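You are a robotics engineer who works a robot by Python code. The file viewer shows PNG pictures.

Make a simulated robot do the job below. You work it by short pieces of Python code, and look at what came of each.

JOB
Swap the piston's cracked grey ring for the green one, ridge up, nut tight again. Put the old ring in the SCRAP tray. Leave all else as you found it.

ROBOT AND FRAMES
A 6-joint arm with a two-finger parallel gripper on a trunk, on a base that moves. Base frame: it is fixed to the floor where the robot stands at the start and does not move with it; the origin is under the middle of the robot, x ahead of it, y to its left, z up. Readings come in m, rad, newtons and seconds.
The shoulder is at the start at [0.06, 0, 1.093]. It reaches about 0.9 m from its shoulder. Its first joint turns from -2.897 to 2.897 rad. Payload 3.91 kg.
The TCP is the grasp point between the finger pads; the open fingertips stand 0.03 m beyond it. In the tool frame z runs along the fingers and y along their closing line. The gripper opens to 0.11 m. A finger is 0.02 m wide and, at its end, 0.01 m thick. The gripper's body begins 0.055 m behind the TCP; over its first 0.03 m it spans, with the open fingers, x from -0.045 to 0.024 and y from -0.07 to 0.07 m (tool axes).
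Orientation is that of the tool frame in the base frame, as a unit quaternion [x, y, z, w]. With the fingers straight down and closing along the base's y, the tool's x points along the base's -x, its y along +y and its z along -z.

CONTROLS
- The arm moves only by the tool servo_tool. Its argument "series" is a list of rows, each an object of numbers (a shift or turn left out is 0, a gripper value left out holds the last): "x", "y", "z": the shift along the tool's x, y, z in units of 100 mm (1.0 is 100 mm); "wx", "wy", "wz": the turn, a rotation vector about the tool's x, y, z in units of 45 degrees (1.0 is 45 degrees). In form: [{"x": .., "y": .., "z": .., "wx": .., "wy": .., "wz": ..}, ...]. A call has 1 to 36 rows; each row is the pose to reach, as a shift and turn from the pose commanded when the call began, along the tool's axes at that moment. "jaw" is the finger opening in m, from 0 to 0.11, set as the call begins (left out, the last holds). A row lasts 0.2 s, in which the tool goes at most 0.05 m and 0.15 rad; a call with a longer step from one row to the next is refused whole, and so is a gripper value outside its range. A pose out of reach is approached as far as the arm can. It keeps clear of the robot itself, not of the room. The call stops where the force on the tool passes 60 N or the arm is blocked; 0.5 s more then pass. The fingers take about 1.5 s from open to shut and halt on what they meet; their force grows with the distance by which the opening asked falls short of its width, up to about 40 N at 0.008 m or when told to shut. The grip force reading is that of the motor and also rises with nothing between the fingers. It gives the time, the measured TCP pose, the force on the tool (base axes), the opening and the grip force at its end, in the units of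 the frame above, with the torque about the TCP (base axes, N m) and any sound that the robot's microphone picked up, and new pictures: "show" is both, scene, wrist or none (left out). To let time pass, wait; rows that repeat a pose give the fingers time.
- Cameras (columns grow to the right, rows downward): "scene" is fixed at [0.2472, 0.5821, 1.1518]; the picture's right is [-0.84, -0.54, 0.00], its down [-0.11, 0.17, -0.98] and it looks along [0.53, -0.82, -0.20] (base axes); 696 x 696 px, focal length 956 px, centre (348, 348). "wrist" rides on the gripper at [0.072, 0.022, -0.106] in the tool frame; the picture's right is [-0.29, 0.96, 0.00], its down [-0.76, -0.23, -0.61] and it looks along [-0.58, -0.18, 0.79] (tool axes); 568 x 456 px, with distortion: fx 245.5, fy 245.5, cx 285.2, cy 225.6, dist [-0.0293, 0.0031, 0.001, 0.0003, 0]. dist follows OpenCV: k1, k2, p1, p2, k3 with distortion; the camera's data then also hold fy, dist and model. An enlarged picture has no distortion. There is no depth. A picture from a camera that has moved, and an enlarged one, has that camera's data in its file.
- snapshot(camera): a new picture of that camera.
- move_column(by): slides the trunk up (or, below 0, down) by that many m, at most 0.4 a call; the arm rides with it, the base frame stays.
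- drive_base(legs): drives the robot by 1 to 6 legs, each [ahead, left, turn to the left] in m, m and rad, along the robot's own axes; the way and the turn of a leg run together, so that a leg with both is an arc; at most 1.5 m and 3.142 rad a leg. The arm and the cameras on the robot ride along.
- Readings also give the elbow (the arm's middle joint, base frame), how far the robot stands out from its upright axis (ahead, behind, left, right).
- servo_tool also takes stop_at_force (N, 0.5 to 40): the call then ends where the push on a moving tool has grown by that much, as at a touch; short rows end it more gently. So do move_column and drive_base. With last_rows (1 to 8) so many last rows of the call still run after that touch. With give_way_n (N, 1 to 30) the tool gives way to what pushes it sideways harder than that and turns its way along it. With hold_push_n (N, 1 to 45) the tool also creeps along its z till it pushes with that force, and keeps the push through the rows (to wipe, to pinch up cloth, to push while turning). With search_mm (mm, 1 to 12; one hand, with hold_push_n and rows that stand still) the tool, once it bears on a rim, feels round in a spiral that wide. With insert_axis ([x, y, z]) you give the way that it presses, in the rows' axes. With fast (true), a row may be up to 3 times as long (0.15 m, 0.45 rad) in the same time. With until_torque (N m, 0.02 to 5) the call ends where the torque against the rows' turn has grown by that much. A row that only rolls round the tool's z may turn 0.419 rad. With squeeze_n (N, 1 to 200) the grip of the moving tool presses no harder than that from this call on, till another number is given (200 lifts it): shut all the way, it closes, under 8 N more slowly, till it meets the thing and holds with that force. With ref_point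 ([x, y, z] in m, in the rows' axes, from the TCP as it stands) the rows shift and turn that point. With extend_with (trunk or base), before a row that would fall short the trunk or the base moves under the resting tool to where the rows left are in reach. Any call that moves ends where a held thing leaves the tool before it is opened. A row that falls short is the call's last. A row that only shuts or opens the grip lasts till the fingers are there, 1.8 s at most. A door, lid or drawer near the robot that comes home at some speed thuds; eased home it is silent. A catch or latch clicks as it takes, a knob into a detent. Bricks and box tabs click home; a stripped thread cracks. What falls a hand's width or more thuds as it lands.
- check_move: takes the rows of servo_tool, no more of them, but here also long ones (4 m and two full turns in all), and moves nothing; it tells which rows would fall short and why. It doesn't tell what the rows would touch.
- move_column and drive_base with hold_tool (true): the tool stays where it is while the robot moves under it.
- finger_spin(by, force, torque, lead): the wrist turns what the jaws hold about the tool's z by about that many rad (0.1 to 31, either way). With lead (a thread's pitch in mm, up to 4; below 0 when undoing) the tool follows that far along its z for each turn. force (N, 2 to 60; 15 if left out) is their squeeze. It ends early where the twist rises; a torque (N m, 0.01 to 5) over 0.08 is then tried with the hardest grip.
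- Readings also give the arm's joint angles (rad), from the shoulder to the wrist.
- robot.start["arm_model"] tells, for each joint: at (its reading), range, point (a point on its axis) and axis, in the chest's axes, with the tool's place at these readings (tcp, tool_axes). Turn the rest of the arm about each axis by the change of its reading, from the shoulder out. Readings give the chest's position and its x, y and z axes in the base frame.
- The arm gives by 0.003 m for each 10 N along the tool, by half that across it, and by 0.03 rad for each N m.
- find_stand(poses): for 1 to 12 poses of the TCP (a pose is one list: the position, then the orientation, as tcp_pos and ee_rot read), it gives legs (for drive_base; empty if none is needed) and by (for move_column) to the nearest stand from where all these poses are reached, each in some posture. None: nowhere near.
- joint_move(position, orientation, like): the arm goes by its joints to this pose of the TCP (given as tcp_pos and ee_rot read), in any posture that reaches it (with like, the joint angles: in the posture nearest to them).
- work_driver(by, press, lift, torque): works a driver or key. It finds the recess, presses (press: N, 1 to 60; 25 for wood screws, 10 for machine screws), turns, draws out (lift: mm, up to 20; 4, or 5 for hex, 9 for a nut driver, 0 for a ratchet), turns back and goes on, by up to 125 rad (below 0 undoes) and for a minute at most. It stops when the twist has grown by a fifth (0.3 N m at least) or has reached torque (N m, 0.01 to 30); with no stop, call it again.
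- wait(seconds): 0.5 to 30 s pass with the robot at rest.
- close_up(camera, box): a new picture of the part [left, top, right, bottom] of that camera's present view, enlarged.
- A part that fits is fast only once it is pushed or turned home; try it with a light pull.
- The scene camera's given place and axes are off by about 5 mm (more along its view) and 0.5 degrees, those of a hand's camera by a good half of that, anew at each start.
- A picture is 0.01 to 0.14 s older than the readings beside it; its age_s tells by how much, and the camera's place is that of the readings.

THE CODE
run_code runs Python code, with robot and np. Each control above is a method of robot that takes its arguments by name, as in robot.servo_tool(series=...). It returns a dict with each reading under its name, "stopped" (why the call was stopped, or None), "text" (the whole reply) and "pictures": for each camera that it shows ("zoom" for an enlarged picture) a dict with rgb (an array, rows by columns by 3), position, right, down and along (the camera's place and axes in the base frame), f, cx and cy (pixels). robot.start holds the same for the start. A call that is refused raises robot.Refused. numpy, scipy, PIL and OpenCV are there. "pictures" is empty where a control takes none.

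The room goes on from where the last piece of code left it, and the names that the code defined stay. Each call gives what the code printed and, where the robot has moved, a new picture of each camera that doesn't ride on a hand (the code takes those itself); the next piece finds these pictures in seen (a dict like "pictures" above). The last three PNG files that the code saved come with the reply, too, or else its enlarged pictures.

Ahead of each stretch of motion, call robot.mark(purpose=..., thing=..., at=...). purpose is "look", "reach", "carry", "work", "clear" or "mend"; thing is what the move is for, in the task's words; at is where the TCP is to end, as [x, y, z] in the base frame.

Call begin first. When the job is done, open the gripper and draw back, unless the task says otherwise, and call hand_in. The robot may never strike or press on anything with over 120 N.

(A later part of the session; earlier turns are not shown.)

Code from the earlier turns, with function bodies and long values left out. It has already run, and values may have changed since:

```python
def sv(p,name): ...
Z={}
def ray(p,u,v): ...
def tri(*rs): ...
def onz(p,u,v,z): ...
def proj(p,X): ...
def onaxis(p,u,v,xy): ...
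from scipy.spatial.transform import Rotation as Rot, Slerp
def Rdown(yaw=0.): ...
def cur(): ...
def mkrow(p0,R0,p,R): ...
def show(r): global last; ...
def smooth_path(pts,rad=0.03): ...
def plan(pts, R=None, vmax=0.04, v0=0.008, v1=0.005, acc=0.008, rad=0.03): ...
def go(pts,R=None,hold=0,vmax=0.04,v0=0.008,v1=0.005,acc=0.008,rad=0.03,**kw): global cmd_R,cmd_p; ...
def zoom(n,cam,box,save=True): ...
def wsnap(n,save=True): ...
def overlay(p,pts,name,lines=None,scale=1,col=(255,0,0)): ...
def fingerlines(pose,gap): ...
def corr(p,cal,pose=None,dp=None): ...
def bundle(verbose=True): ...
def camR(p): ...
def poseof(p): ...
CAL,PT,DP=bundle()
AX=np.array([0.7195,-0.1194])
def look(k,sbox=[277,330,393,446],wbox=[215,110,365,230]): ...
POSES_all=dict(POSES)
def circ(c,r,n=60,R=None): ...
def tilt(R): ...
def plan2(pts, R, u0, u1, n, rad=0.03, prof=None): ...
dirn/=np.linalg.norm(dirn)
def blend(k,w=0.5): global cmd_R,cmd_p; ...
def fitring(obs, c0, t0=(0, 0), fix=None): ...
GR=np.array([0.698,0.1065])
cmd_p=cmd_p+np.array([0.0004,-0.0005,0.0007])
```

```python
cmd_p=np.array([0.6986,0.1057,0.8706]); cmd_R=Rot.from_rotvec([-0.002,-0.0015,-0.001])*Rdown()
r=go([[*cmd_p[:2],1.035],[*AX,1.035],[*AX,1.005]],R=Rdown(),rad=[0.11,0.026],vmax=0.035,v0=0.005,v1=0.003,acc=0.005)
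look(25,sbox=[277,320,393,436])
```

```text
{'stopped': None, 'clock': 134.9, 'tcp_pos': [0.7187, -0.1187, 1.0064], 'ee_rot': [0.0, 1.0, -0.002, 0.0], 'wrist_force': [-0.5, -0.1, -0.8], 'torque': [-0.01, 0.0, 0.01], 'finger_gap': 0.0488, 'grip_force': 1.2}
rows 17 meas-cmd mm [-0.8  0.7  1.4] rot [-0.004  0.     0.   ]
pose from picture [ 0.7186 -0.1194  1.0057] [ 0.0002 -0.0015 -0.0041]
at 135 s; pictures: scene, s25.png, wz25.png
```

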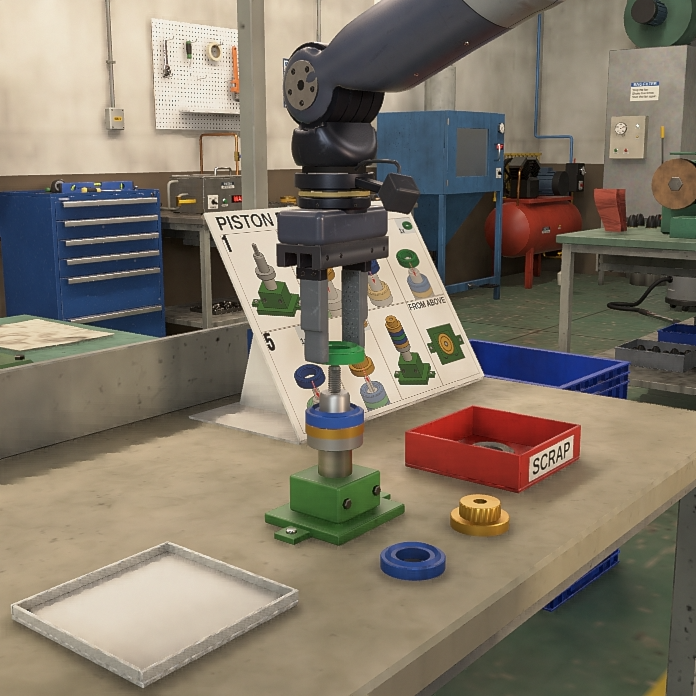

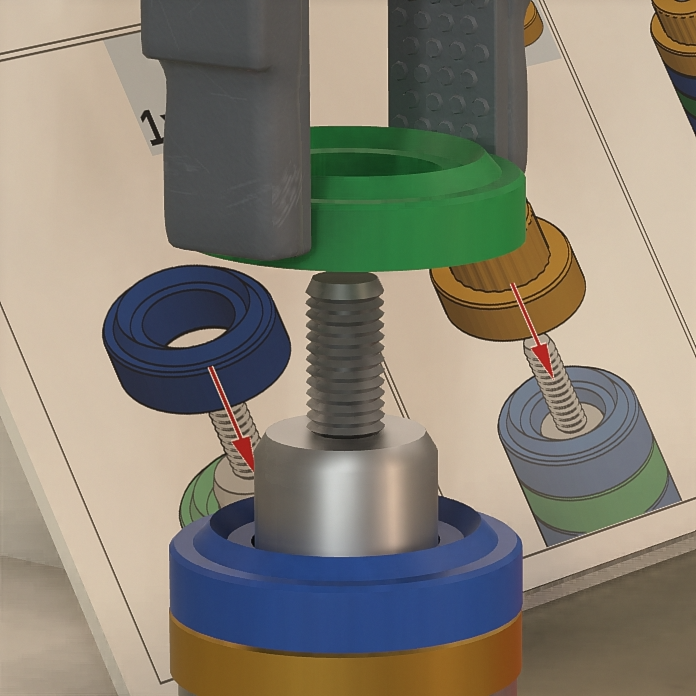

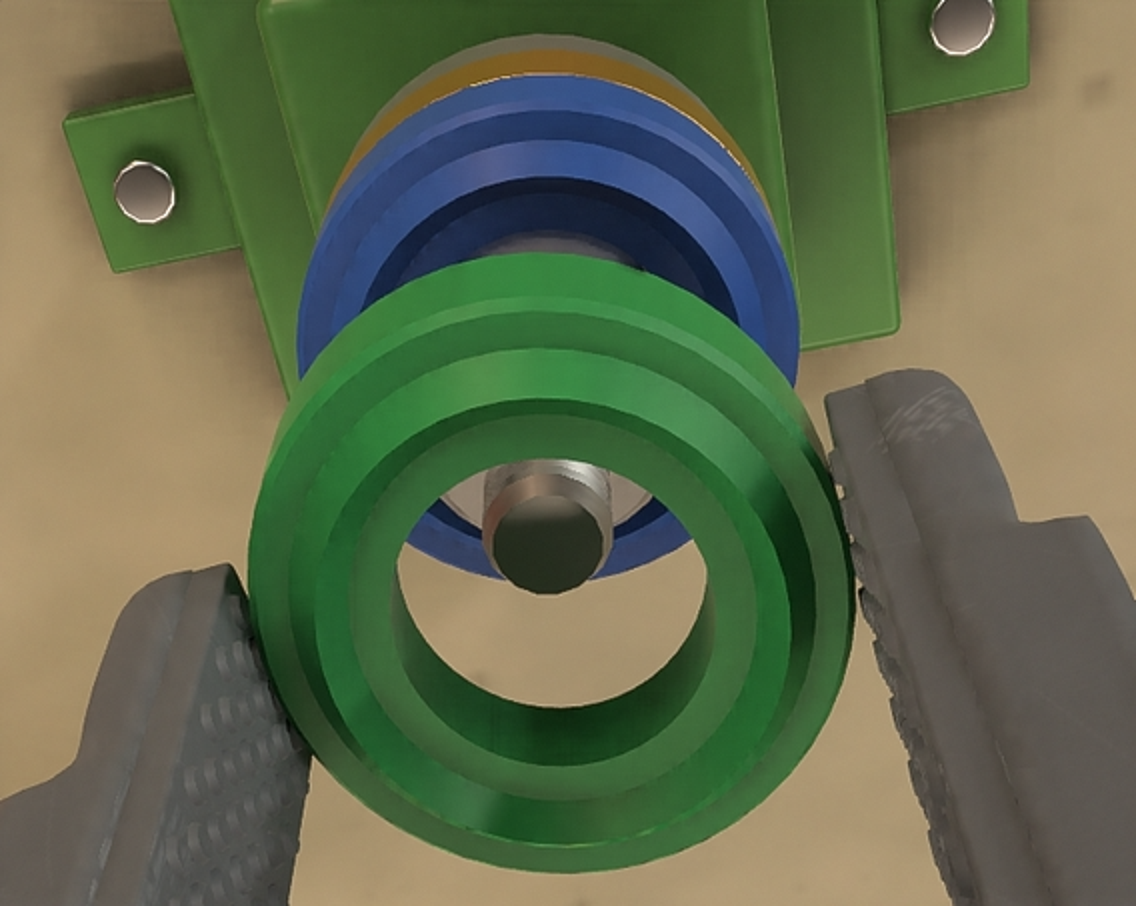

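```python
wc=corr(Z['wz25'],CAL,POSES_all[25]); sc=corr(Z['s25'],CAL)
zb=onaxis(sc,354,271,AX-dirn*0.0255)[0][2]; print('ring underside',zb)
a=onz(wc,553/2,612/2,zb+0.0105); b=onz(wc,547/2,545/2,0.9664); print(a,b,(a-b)*1000)
# ellipse centre bias check
C=proj(wc,circ([*a[:2],zb+0.0105],0.0138,200)); print((C.max(0)+C.min(0)))
off=(a-b)[:2]; print(off@sc['right'][:2])
```

```text
ring underside 0.9732
[ 0.7169 -0.1188  0.9837] [ 0.7198 -0.1201  0.9664] [-2.9  1.3 17.3]
[553.11575177 603.14973773]
0.0017303681637238727
at 135 s; pictures: none, as the robot has not moved
```

```python
T=AX+np.array([0.0020,-0.0009])
r=go([[*T,0.992],[*T,0.9765]],vmax=0.01,v0=0.005,v1=0.003,acc=0.003,rad=0.005)
look(26,sbox=[277,350,393,466])
```

```text
{'stopped': None, 'clock': 137.0, 'tcp_pos': [0.7208, -0.1215, 0.9748], 'ee_rot': [0.0, 1.0, -0.001, -0.001], 'wrist_force': [0.7, 0.0, -0.1], 'torque': [0.03, -0.05, 0.02], 'finger_gap': 0.0533, 'grip_force': 8.9}
rows 5 meas-cmd mm [-0.7 -1.2 -1.7] rot [-0.002  0.002  0.   ]
pose from picture [ 0.72   -0.1211  0.9761] [-0.0016  0.0009 -0.0034]
at 137 s; pictures: scene, s26.png, wz26.png
```

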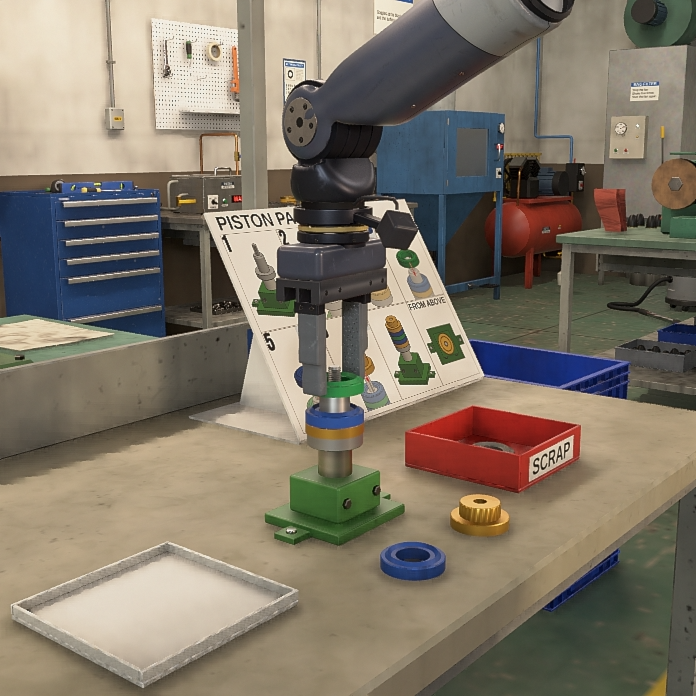

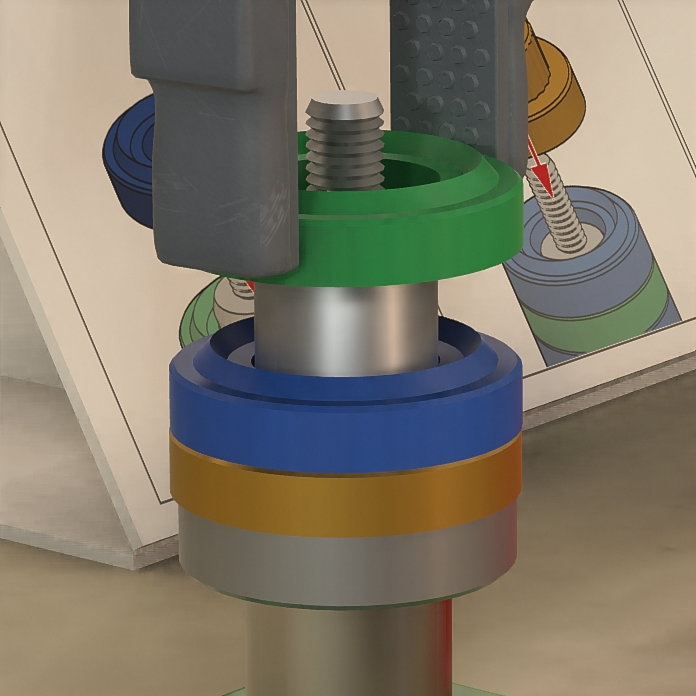

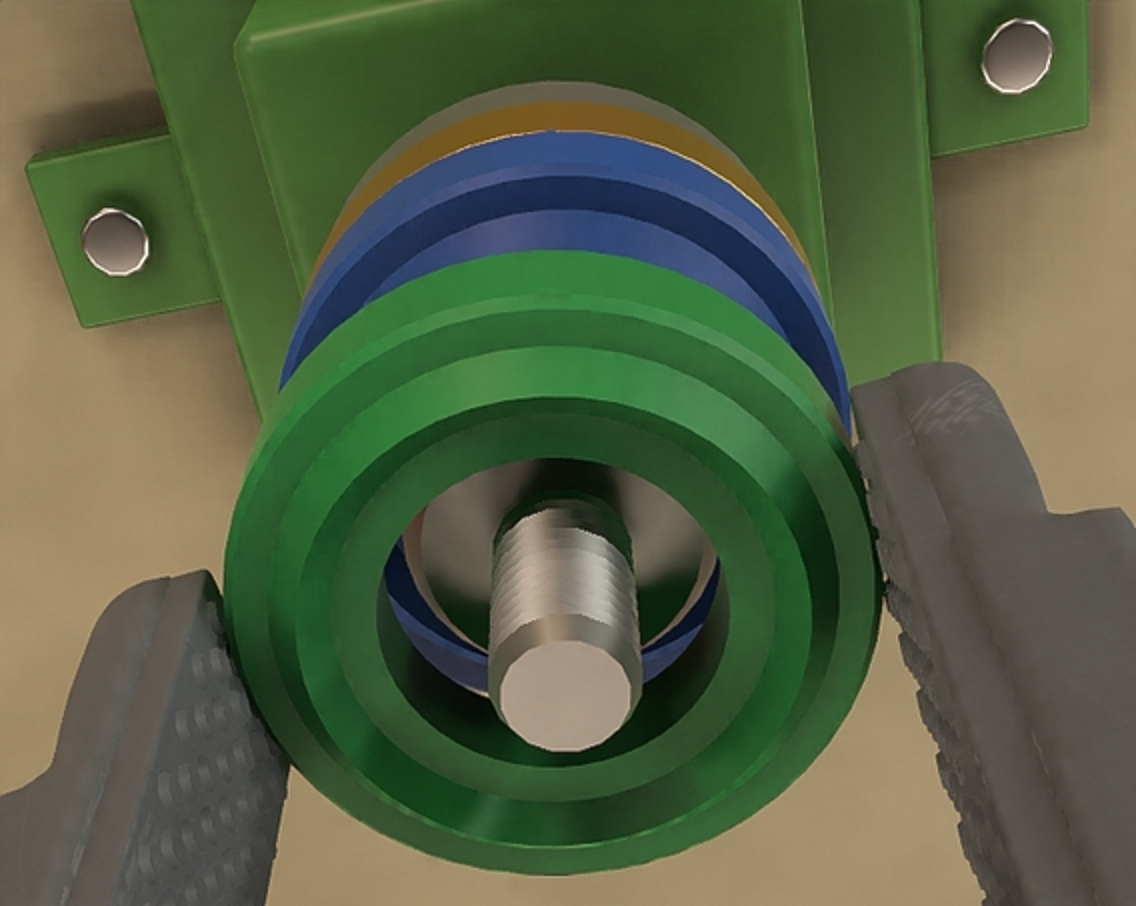

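```python
T=T+np.array([-0.0002,0.0008])
r=go([[*T,0.975],[*T,0.9555]],vmax=0.0025,v0=0.0015,v1=0.002,acc=0.001,rad=0.0005,stop_at_force=6)
look(27,sbox=[277,350,393,466])
```

```text
{'stopped': None, 'clock': 139.2, 'tcp_pos': [0.72, -0.1196, 0.9577], 'ee_rot': [0.0, 1.0, -0.001, -0.001], 'wrist_force': [-1.3, -2.3, 4.3], 'torque': [0.03, 0.09, -0.04], 'finger_gap': 0.0533, 'grip_force': 9.9}
rows 9 meas-cmd mm [-1.3 -0.1  2.2] rot [-0.002  0.002  0.   ]
pose from picture [ 0.7201 -0.1192  0.9584] [-0.0005  0.0018 -0.0014]
at 139 s; pictures: scene, s27.png, wz27.png
```

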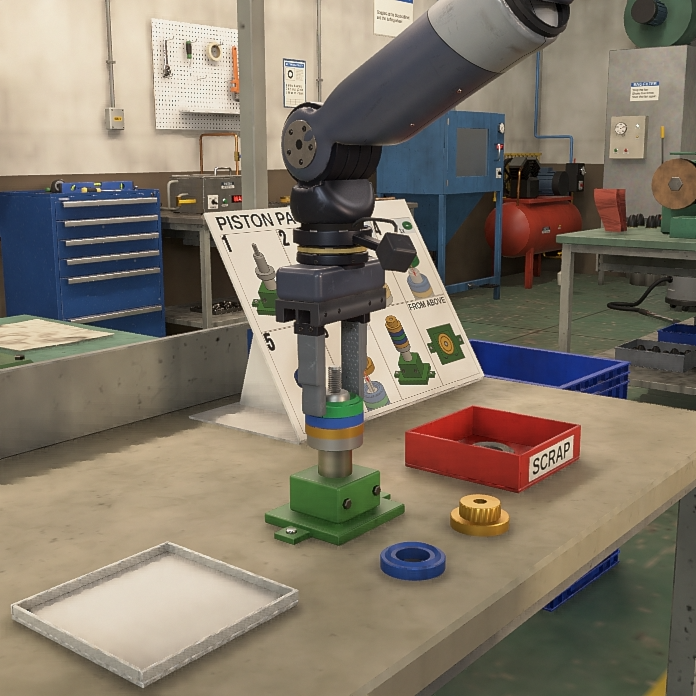

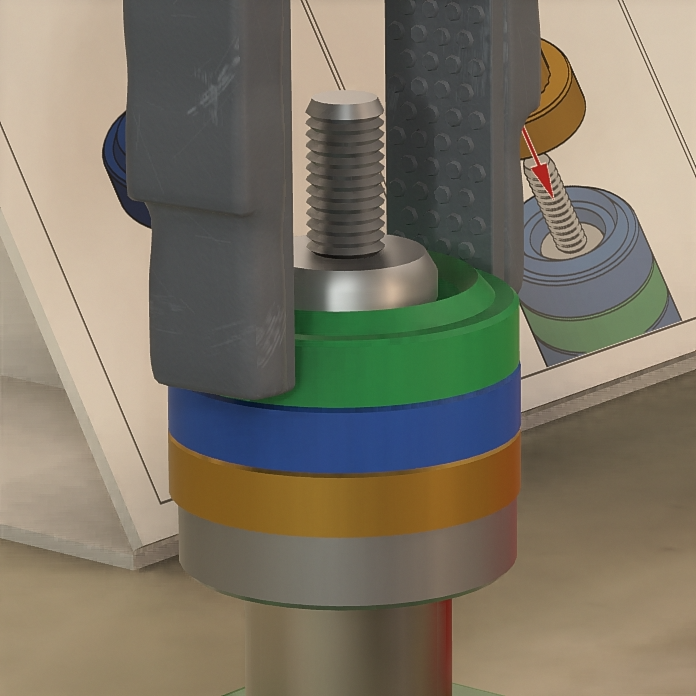

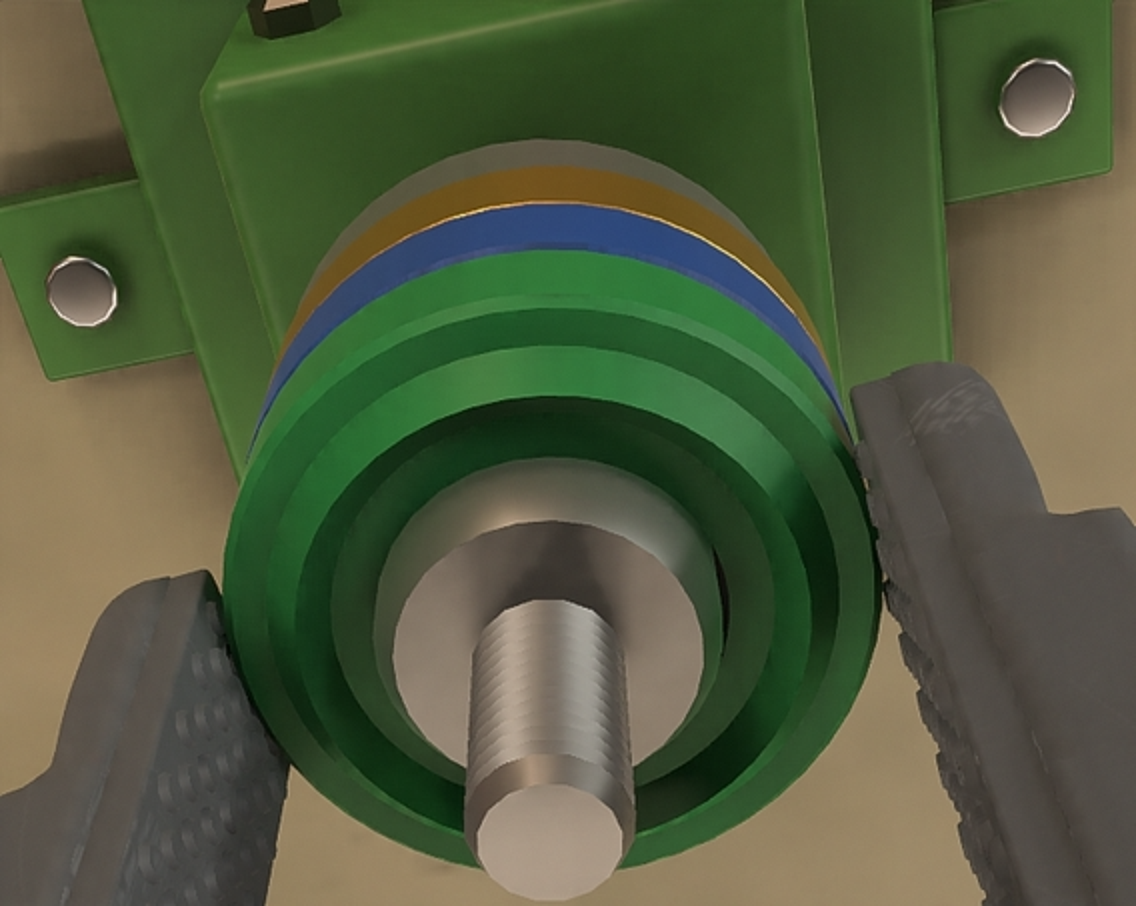

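```python
wc=corr(Z['wz12b'],CAL,POSES_all['12b']); sc=corr(Z['s12b'],CAL)
xb=fitring([(wc,0.0142,0.0103,[(199.5,318),(359.5,310),(279,240),(280,387)]),(sc,0.0142,0.0103,[(399,424),(315,389),(315,456)]),(sc,0.0267,0,[(320,547),(420,530)])],[0.603,-0.065,0.821],fix=lambda x:[x[3]*300,x[4]*300]); print(xb.round(4))
robot.mark(purpose='clear',thing='green ring',at=[*AX,0.957])
r=robot.servo_tool(series=[{}],jaw=0.068); show(r)
zoom('s28','scene',[277,350,393,466])
cmd_p=(cmd_p+cur()[0])/2
robot.mark(purpose='reach',thing='upper blue ring',at=[xb[0],xb[1],0.8525])
r=go([[*cmd_p[:2],1.02],[*xb[:2],1.02],[*xb[:2],0.873]],R=Rdown(),rad=[0.03,0.07],v0=0.006,v1=0.004,acc=0.006)
look(29,sbox=[350,480,490,620])
```

```text
rms mm 0.46
[ 6.065e-01 -6.500e-02  8.205e-01  2.000e-04  2.000e-04]
{'stopped': None, 'clock': 140.5, 'tcp_pos': [0.7204, -0.118, 0.958], 'ee_rot': [0.0, 1.0, -0.001, -0.001], 'wrist_force': [-0.3, -0.8, -0.1], 'torque': [-0.02, -0.01, 0.01], 'finger_gap': 0.0681, 'grip_force': 0.0}
{'stopped': None, 'clock': 143.4, 'tcp_pos': [0.6062, -0.0644, 0.8728], 'ee_rot': [0.0, 1.0, -0.001, -0.002], 'wrist_force': [-0.2, -0.2, -0.5], 'torque': [0.03, 0.01, 0.03], 'finger_gap': 0.0681, 'grip_force': 0.0}
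rows 13 meas-cmd mm [-0.3  0.6 -0.2] rot [-0.002  0.004  0.   ]
pose from picture [ 0.608  -0.0644  0.8728] [-0.0006  0.0009 -0.0034]
at 143 s; pictures: scene, s28.png, s29.png, wz29.png
```

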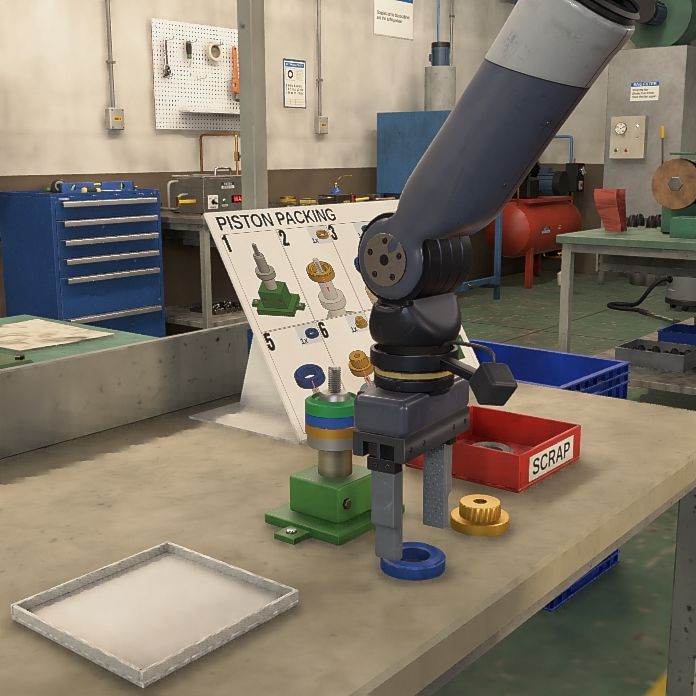

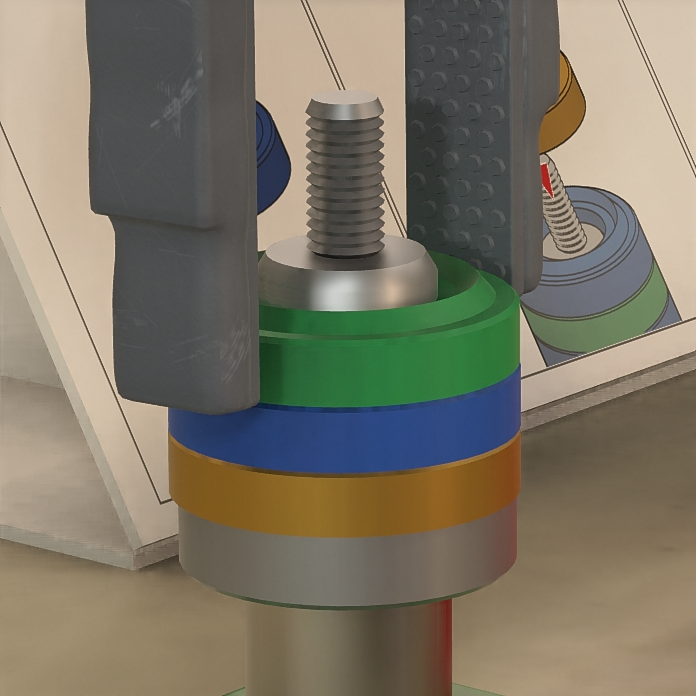

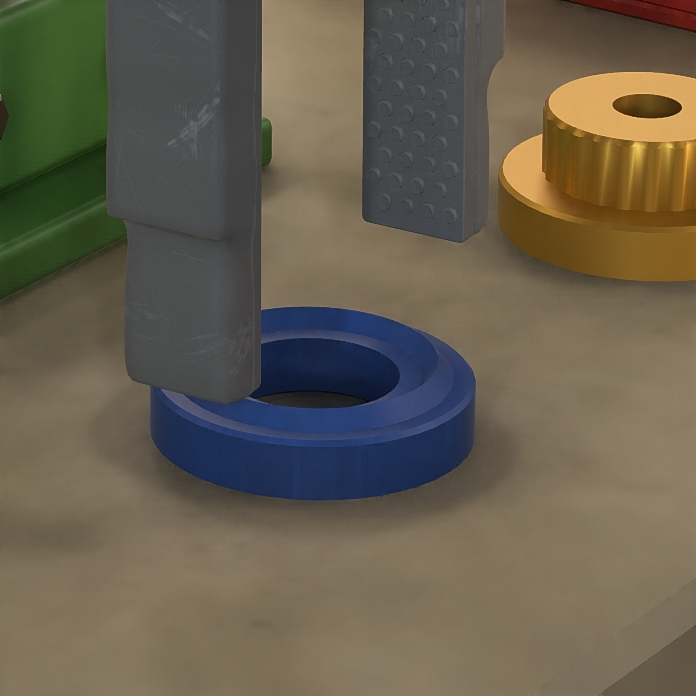

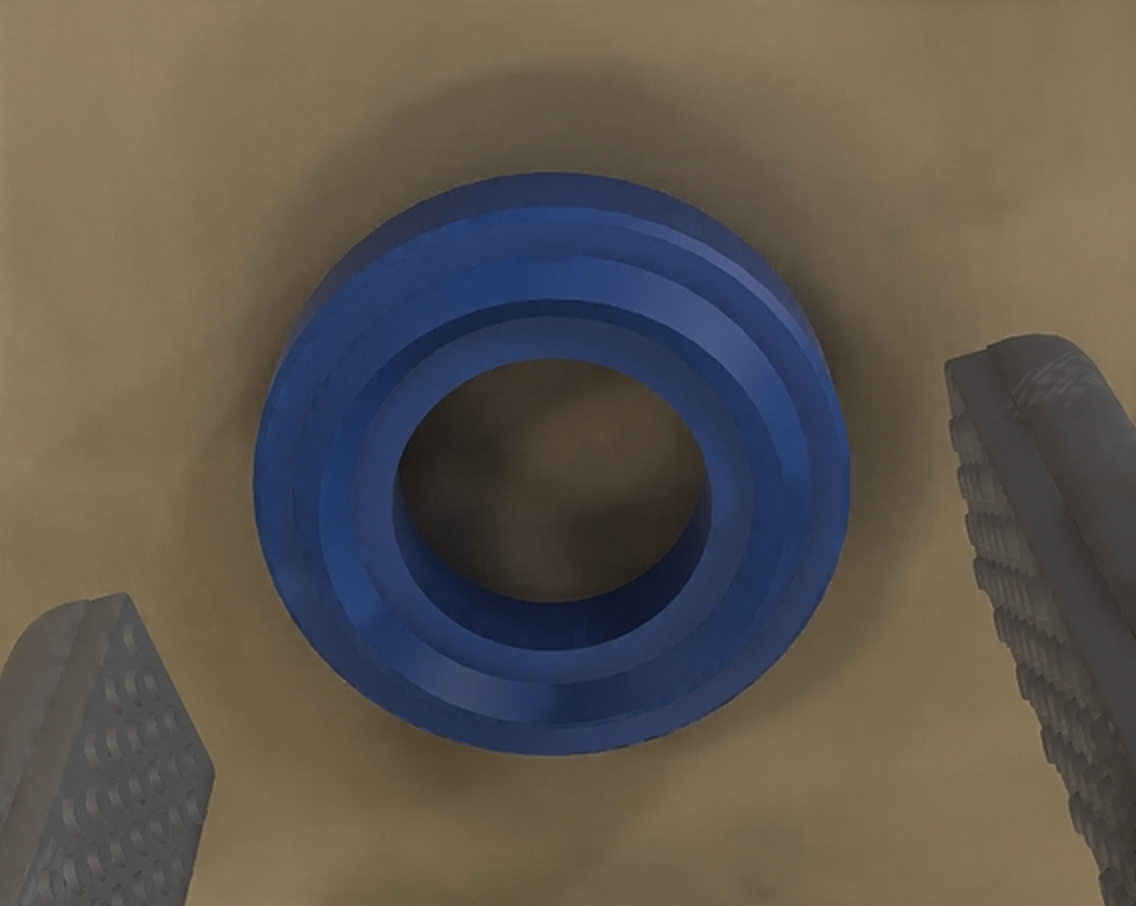

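```python
wc=corr(Z['wz29'],CAL,POSES_all[29]); sc=corr(Z['s29'],CAL)
xb2=fitring([(wc,0.0142,0.0103,np.array([(392,506),(712,503),(552,358),(552,651)])/2),(sc,0.0142,0.0103,[(400,374),(313,338),(313,408)]),(sc,0.0267,0,[(313,500)])],[0.606,-0.065,0.821],fix=lambda x:[x[3]*300,x[4]*300]); print(xb2.round(4),(xb2[:3]-POSES_all[29][0])*1000)
B=cmd_p[:2]+(xb2[:2]-POSES_all[29][0][:2])
r=go([[*B,0.8526]],vmax=0.01,v0=0.005,v1=0.003,acc=0.003)
r=robot.servo_tool(series=[{},{},{}],jaw=0.0492,squeeze_n=8); show(r)
look(30,sbox=[350,480,490,620])
```

```text
rms mm 0.33
[ 0.6071 -0.0643  0.8206 -0.     -0.    ] [ -0.9540917    0.16107813 -52.21654383]
{'stopped': None, 'clock': 144.5, 'tcp_pos': [0.606, -0.0658, 0.851], 'ee_rot': [0.0, 1.0, -0.001, -0.002], 'wrist_force': [-0.1, 0.0, -0.3], 'torque': [-0.01, 0.03, 0.0], 'finger_gap': 0.0681, 'grip_force': 0.1}
rows 4 meas-cmd mm [ 0.5 -1.  -1.6] rot [-0.002  0.004  0.   ]
{'stopped': None, 'clock': 146.7, 'tcp_pos': [0.6062, -0.066, 0.8515], 'ee_rot': [0.0, 1.0, -0.001, -0.001], 'wrist_force': [0.2, -0.2, 1.2], 'torque': [-0.03, 0.0, 0.01], 'finger_gap': 0.0498, 'grip_force': 2.1}
pose from picture [ 0.6063 -0.066   0.8526] [-0.0002  0.0018 -0.0028]
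at 147 s; pictures: scene, s30.png, wz30.png
```

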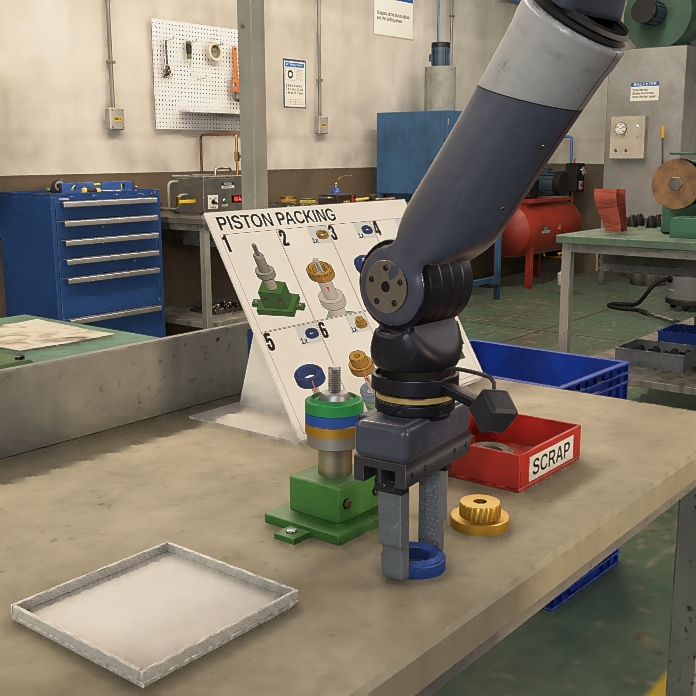

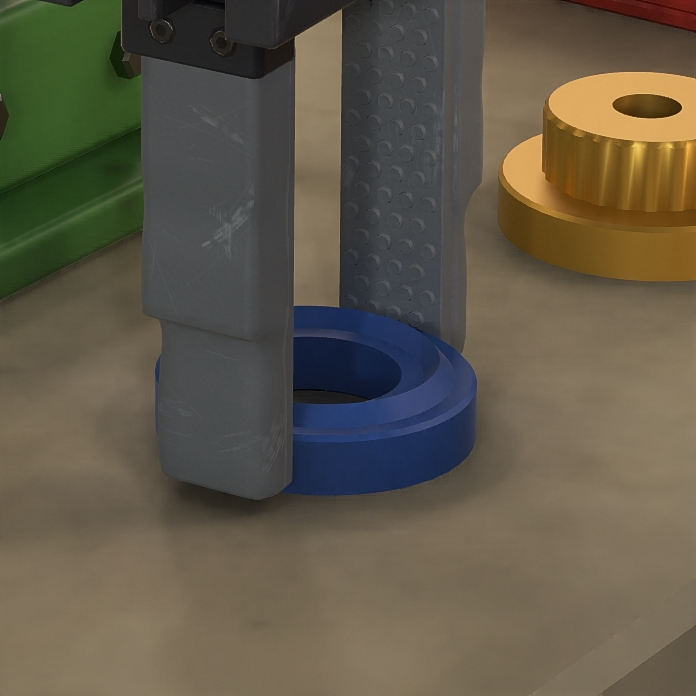

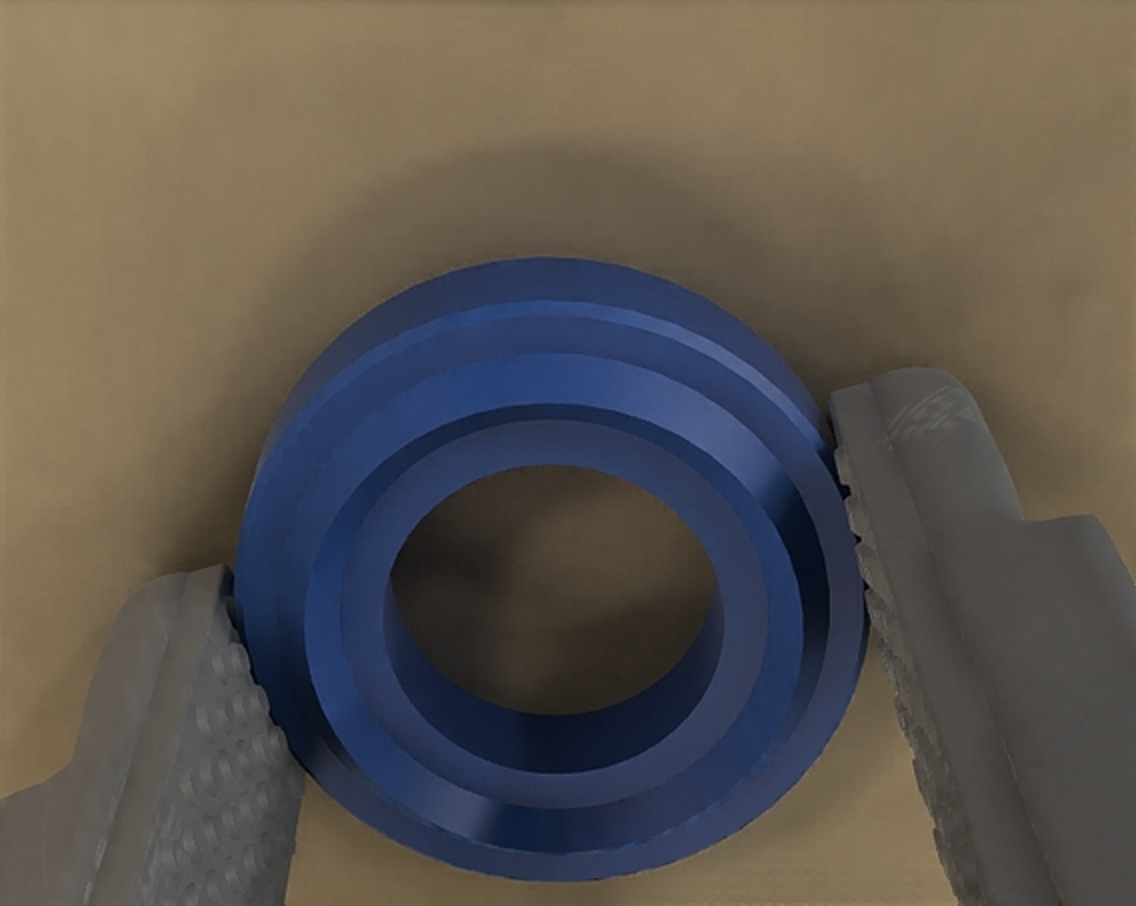

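```python
blend(30,0.5)
robot.mark(purpose='carry',thing='upper blue ring',at=[*AX,0.967])
T=np.array([0.7200,-0.1198])
r=go([[*cmd_p[:2],1.03],[*T,1.03],[*T,0.992]],R=Rdown(),rad=[0.065,0.025],vmax=0.03,v0=0.004,v1=0.003,acc=0.004)
look(31,sbox=[277,330,393,446])
```

```text
{'stopped': None, 'clock': 150.4, 'tcp_pos': [0.7193, -0.1198, 0.9916], 'ee_rot': [0.001, 1.0, 0.001, -0.002], 'wrist_force': [0.2, 0.0, -0.9], 'torque': [-0.03, -0.01, 0.0], 'finger_gap': 0.0506, 'grip_force': 5.0}
rows 17 meas-cmd mm [-0.7  0.  -0.4] rot [ 0.002  0.004 -0.002]
pose from picture [ 0.7192 -0.1203  0.9919] [ 0.0023  0.0028 -0.0004]
at 150 s; pictures: scene, s31.png, wz31.png
```

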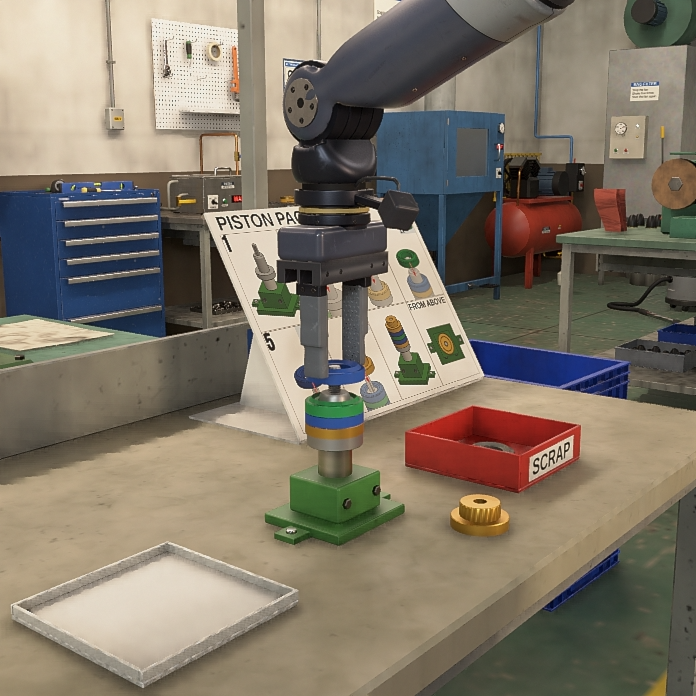

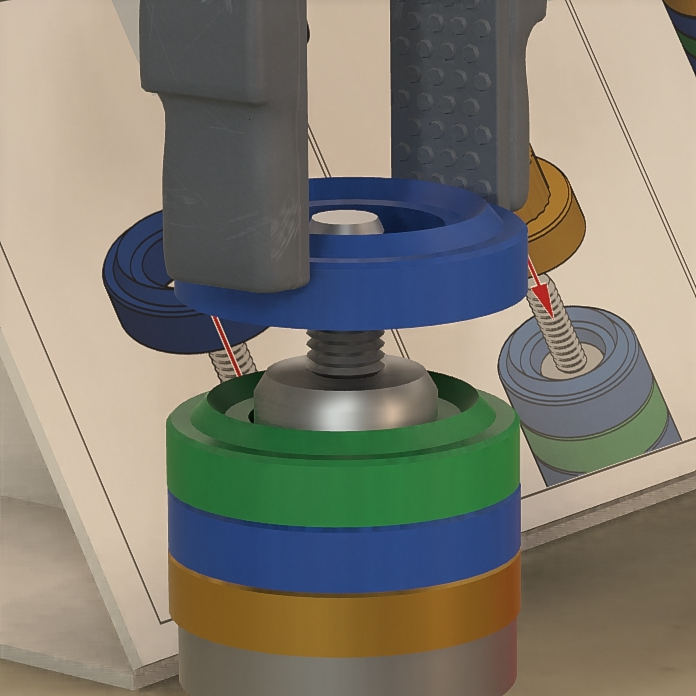

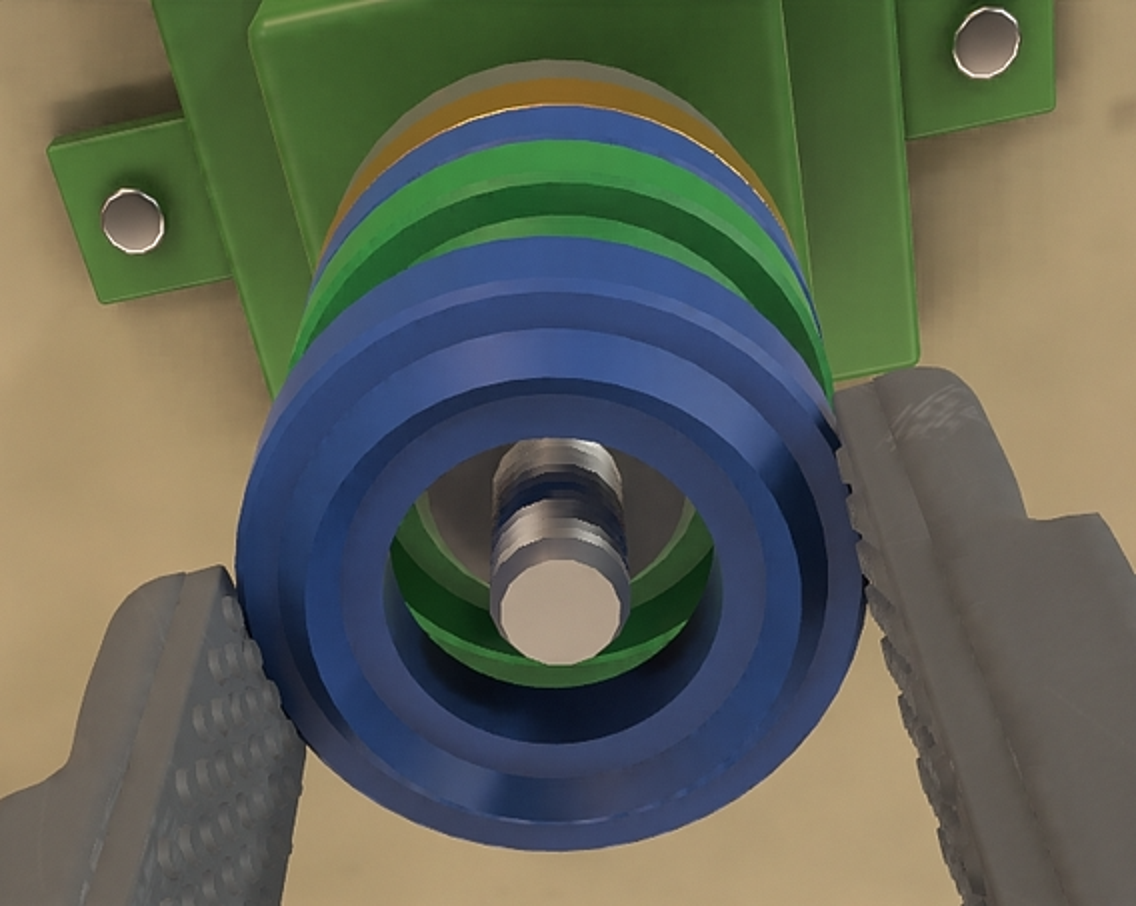

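```python
T=T+np.array([0.0009,0.0004])
r=go([[*T,0.988],[*T,0.969]],vmax=0.004,v0=0.003,v1=0.002,acc=0.001,rad=0.001,stop_at_force=6)
look(32,sbox=[277,350,393,466])
```

```text
{'stopped': "stopped in row 7: the force on the tool changed by as much as was asked; the commanded pose now lies on the row's line, as far along as the tool got", 'clock': 152.6, 'tcp_pos': [0.7209, -0.1198, 0.9722], 'ee_rot': [0.001, 1.0, 0.001, -0.001], 'wrist_force': [-0.1, 0.6, 0.5], 'torque': [-0.01, -0.02, -0.03], 'finger_gap': 0.0516, 'grip_force': 9.9}
clock: 152.6
tcp_pos: [0.7209, -0.1198, 0.9722]
ee_rot: [0.001, 1.0, 0.001, -0.001]
wrist_force: [-0.1, 0.6, 0.5]
torque: [-0.01, -0.02, -0.03]
finger_gap: 0.0516
grip_force: 9.9
joint angles: [0.213, 0.88, 0.0, 1.131, 0.0, 1.131, -0.216]
elbow: [0.4335, -0.0557, 1.348]
joints allow a turn about the tool's z of: [3.142, -2.793]
trunk travel left (down, up): [-0.533, 0.057]
robot x, y, heading: [0.1233, -0.0007, -0.003]
stands out: [0.649, 0.296, 0.296, 0.296]
chest position: [0.1209, 0.0002, 1.0922]
chest axes: [[1.0, -0.0052, -0.001], [0.0052, 1.0, -0.0002], [0.001, 0.0002, 1.0]]
stopped in row 7: the force on the tool changed by as much as was asked; the commanded pose now lies on the row's line, as far along as the tool got
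rows 7 meas-cmd mm [0. 0. 0.] rot [0. 0. 0.]
pose from picture [ 0.7203 -0.1202  0.9713] [ 0.0032  0.0003 -0.0024]
at 153 s; pictures: scene, s32.png, wz32.png
```

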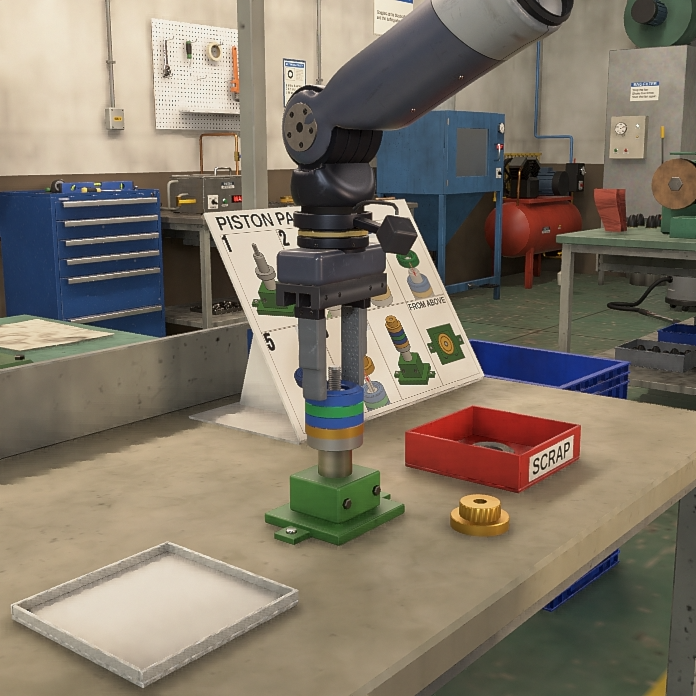

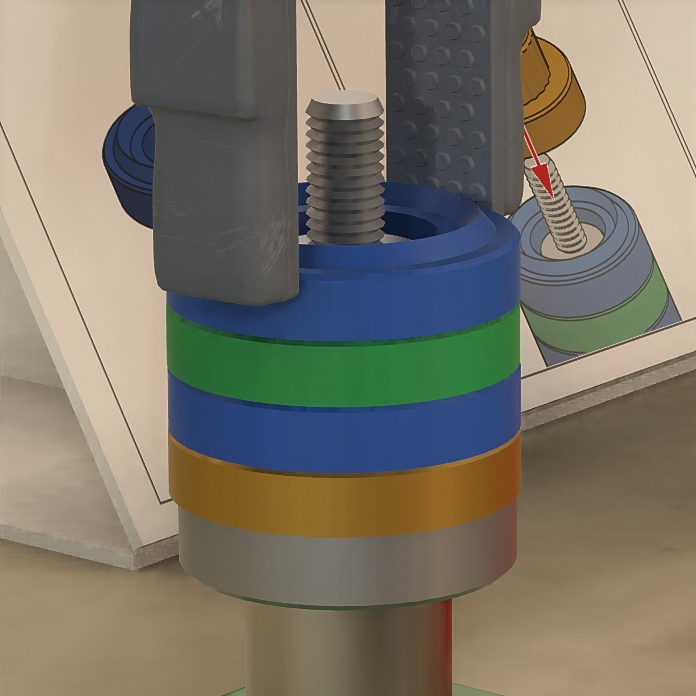

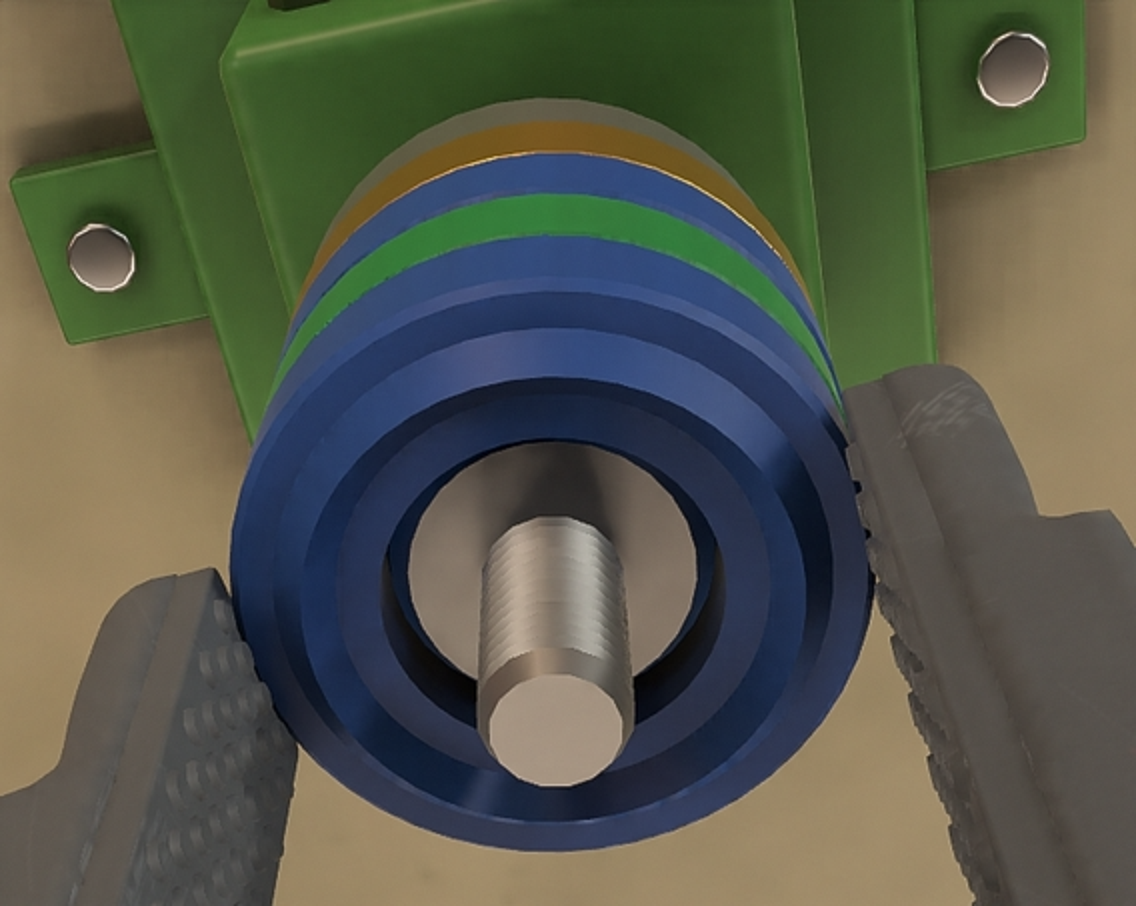

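```python
wc=corr(Z['wz8'],CAL,POSES_all[8]); sc=corr(Z['s30'],CAL)
pn=tri(ray(wc,278,321),ray(sc,647,106)); print('nut',pn)
robot.mark(purpose='clear',thing='upper blue ring',at=[*AX,0.972])
r=robot.servo_tool(series=[{}],jaw=0.064); show(r)
cmd_p=np.array([0.7207,-0.1197,0.9718]); cmd_R=Rot.from_rotvec([0.001,0.002,-0.001])*Rdown()
N=np.array([0.5978,-0.1762])
robot.mark(purpose='reach',thing='nut',at=[*N,0.863])
r=go([[*cmd_p[:2],1.02],[*N,1.02],[*N,0.884]],R=Rdown(),rad=[0.025,0.07],v0=0.006,v1=0.004,acc=0.006)
look(33,sbox=[410,440,550,580])
```

```text
nut (array([ 0.5982, -0.1766,  0.8429]), [0.0007, 0.0007])
{'stopped': None, 'clock': 153.1, 'tcp_pos': [0.7211, -0.1203, 0.9724], 'ee_rot': [0.001, 1.0, 0.001, -0.002], 'wrist_force': [-0.2, 1.0, 0.4], 'torque': [-0.03, 0.04, 0.0], 'finger_gap': 0.0636, 'grip_force': 0.0}
{'stopped': None, 'clock': 156.1, 'tcp_pos': [0.5971, -0.1747, 0.884], 'ee_rot': [0.001, 1.0, -0.002, 0.002], 'wrist_force': [-0.9, 0.4, 0.5], 'torque': [-0.05, 0.0, 0.03], 'finger_gap': 0.0636, 'grip_force': 0.1}
rows 13 meas-cmd mm [-0.7  1.5  0. ] rot [-0.004 -0.004 -0.002]
pose from picture [ 0.5991 -0.1757  0.8841] [-0.0038 -0.0052 -0.0039]
at 156 s; pictures: scene, s33.png, wz33.png
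```

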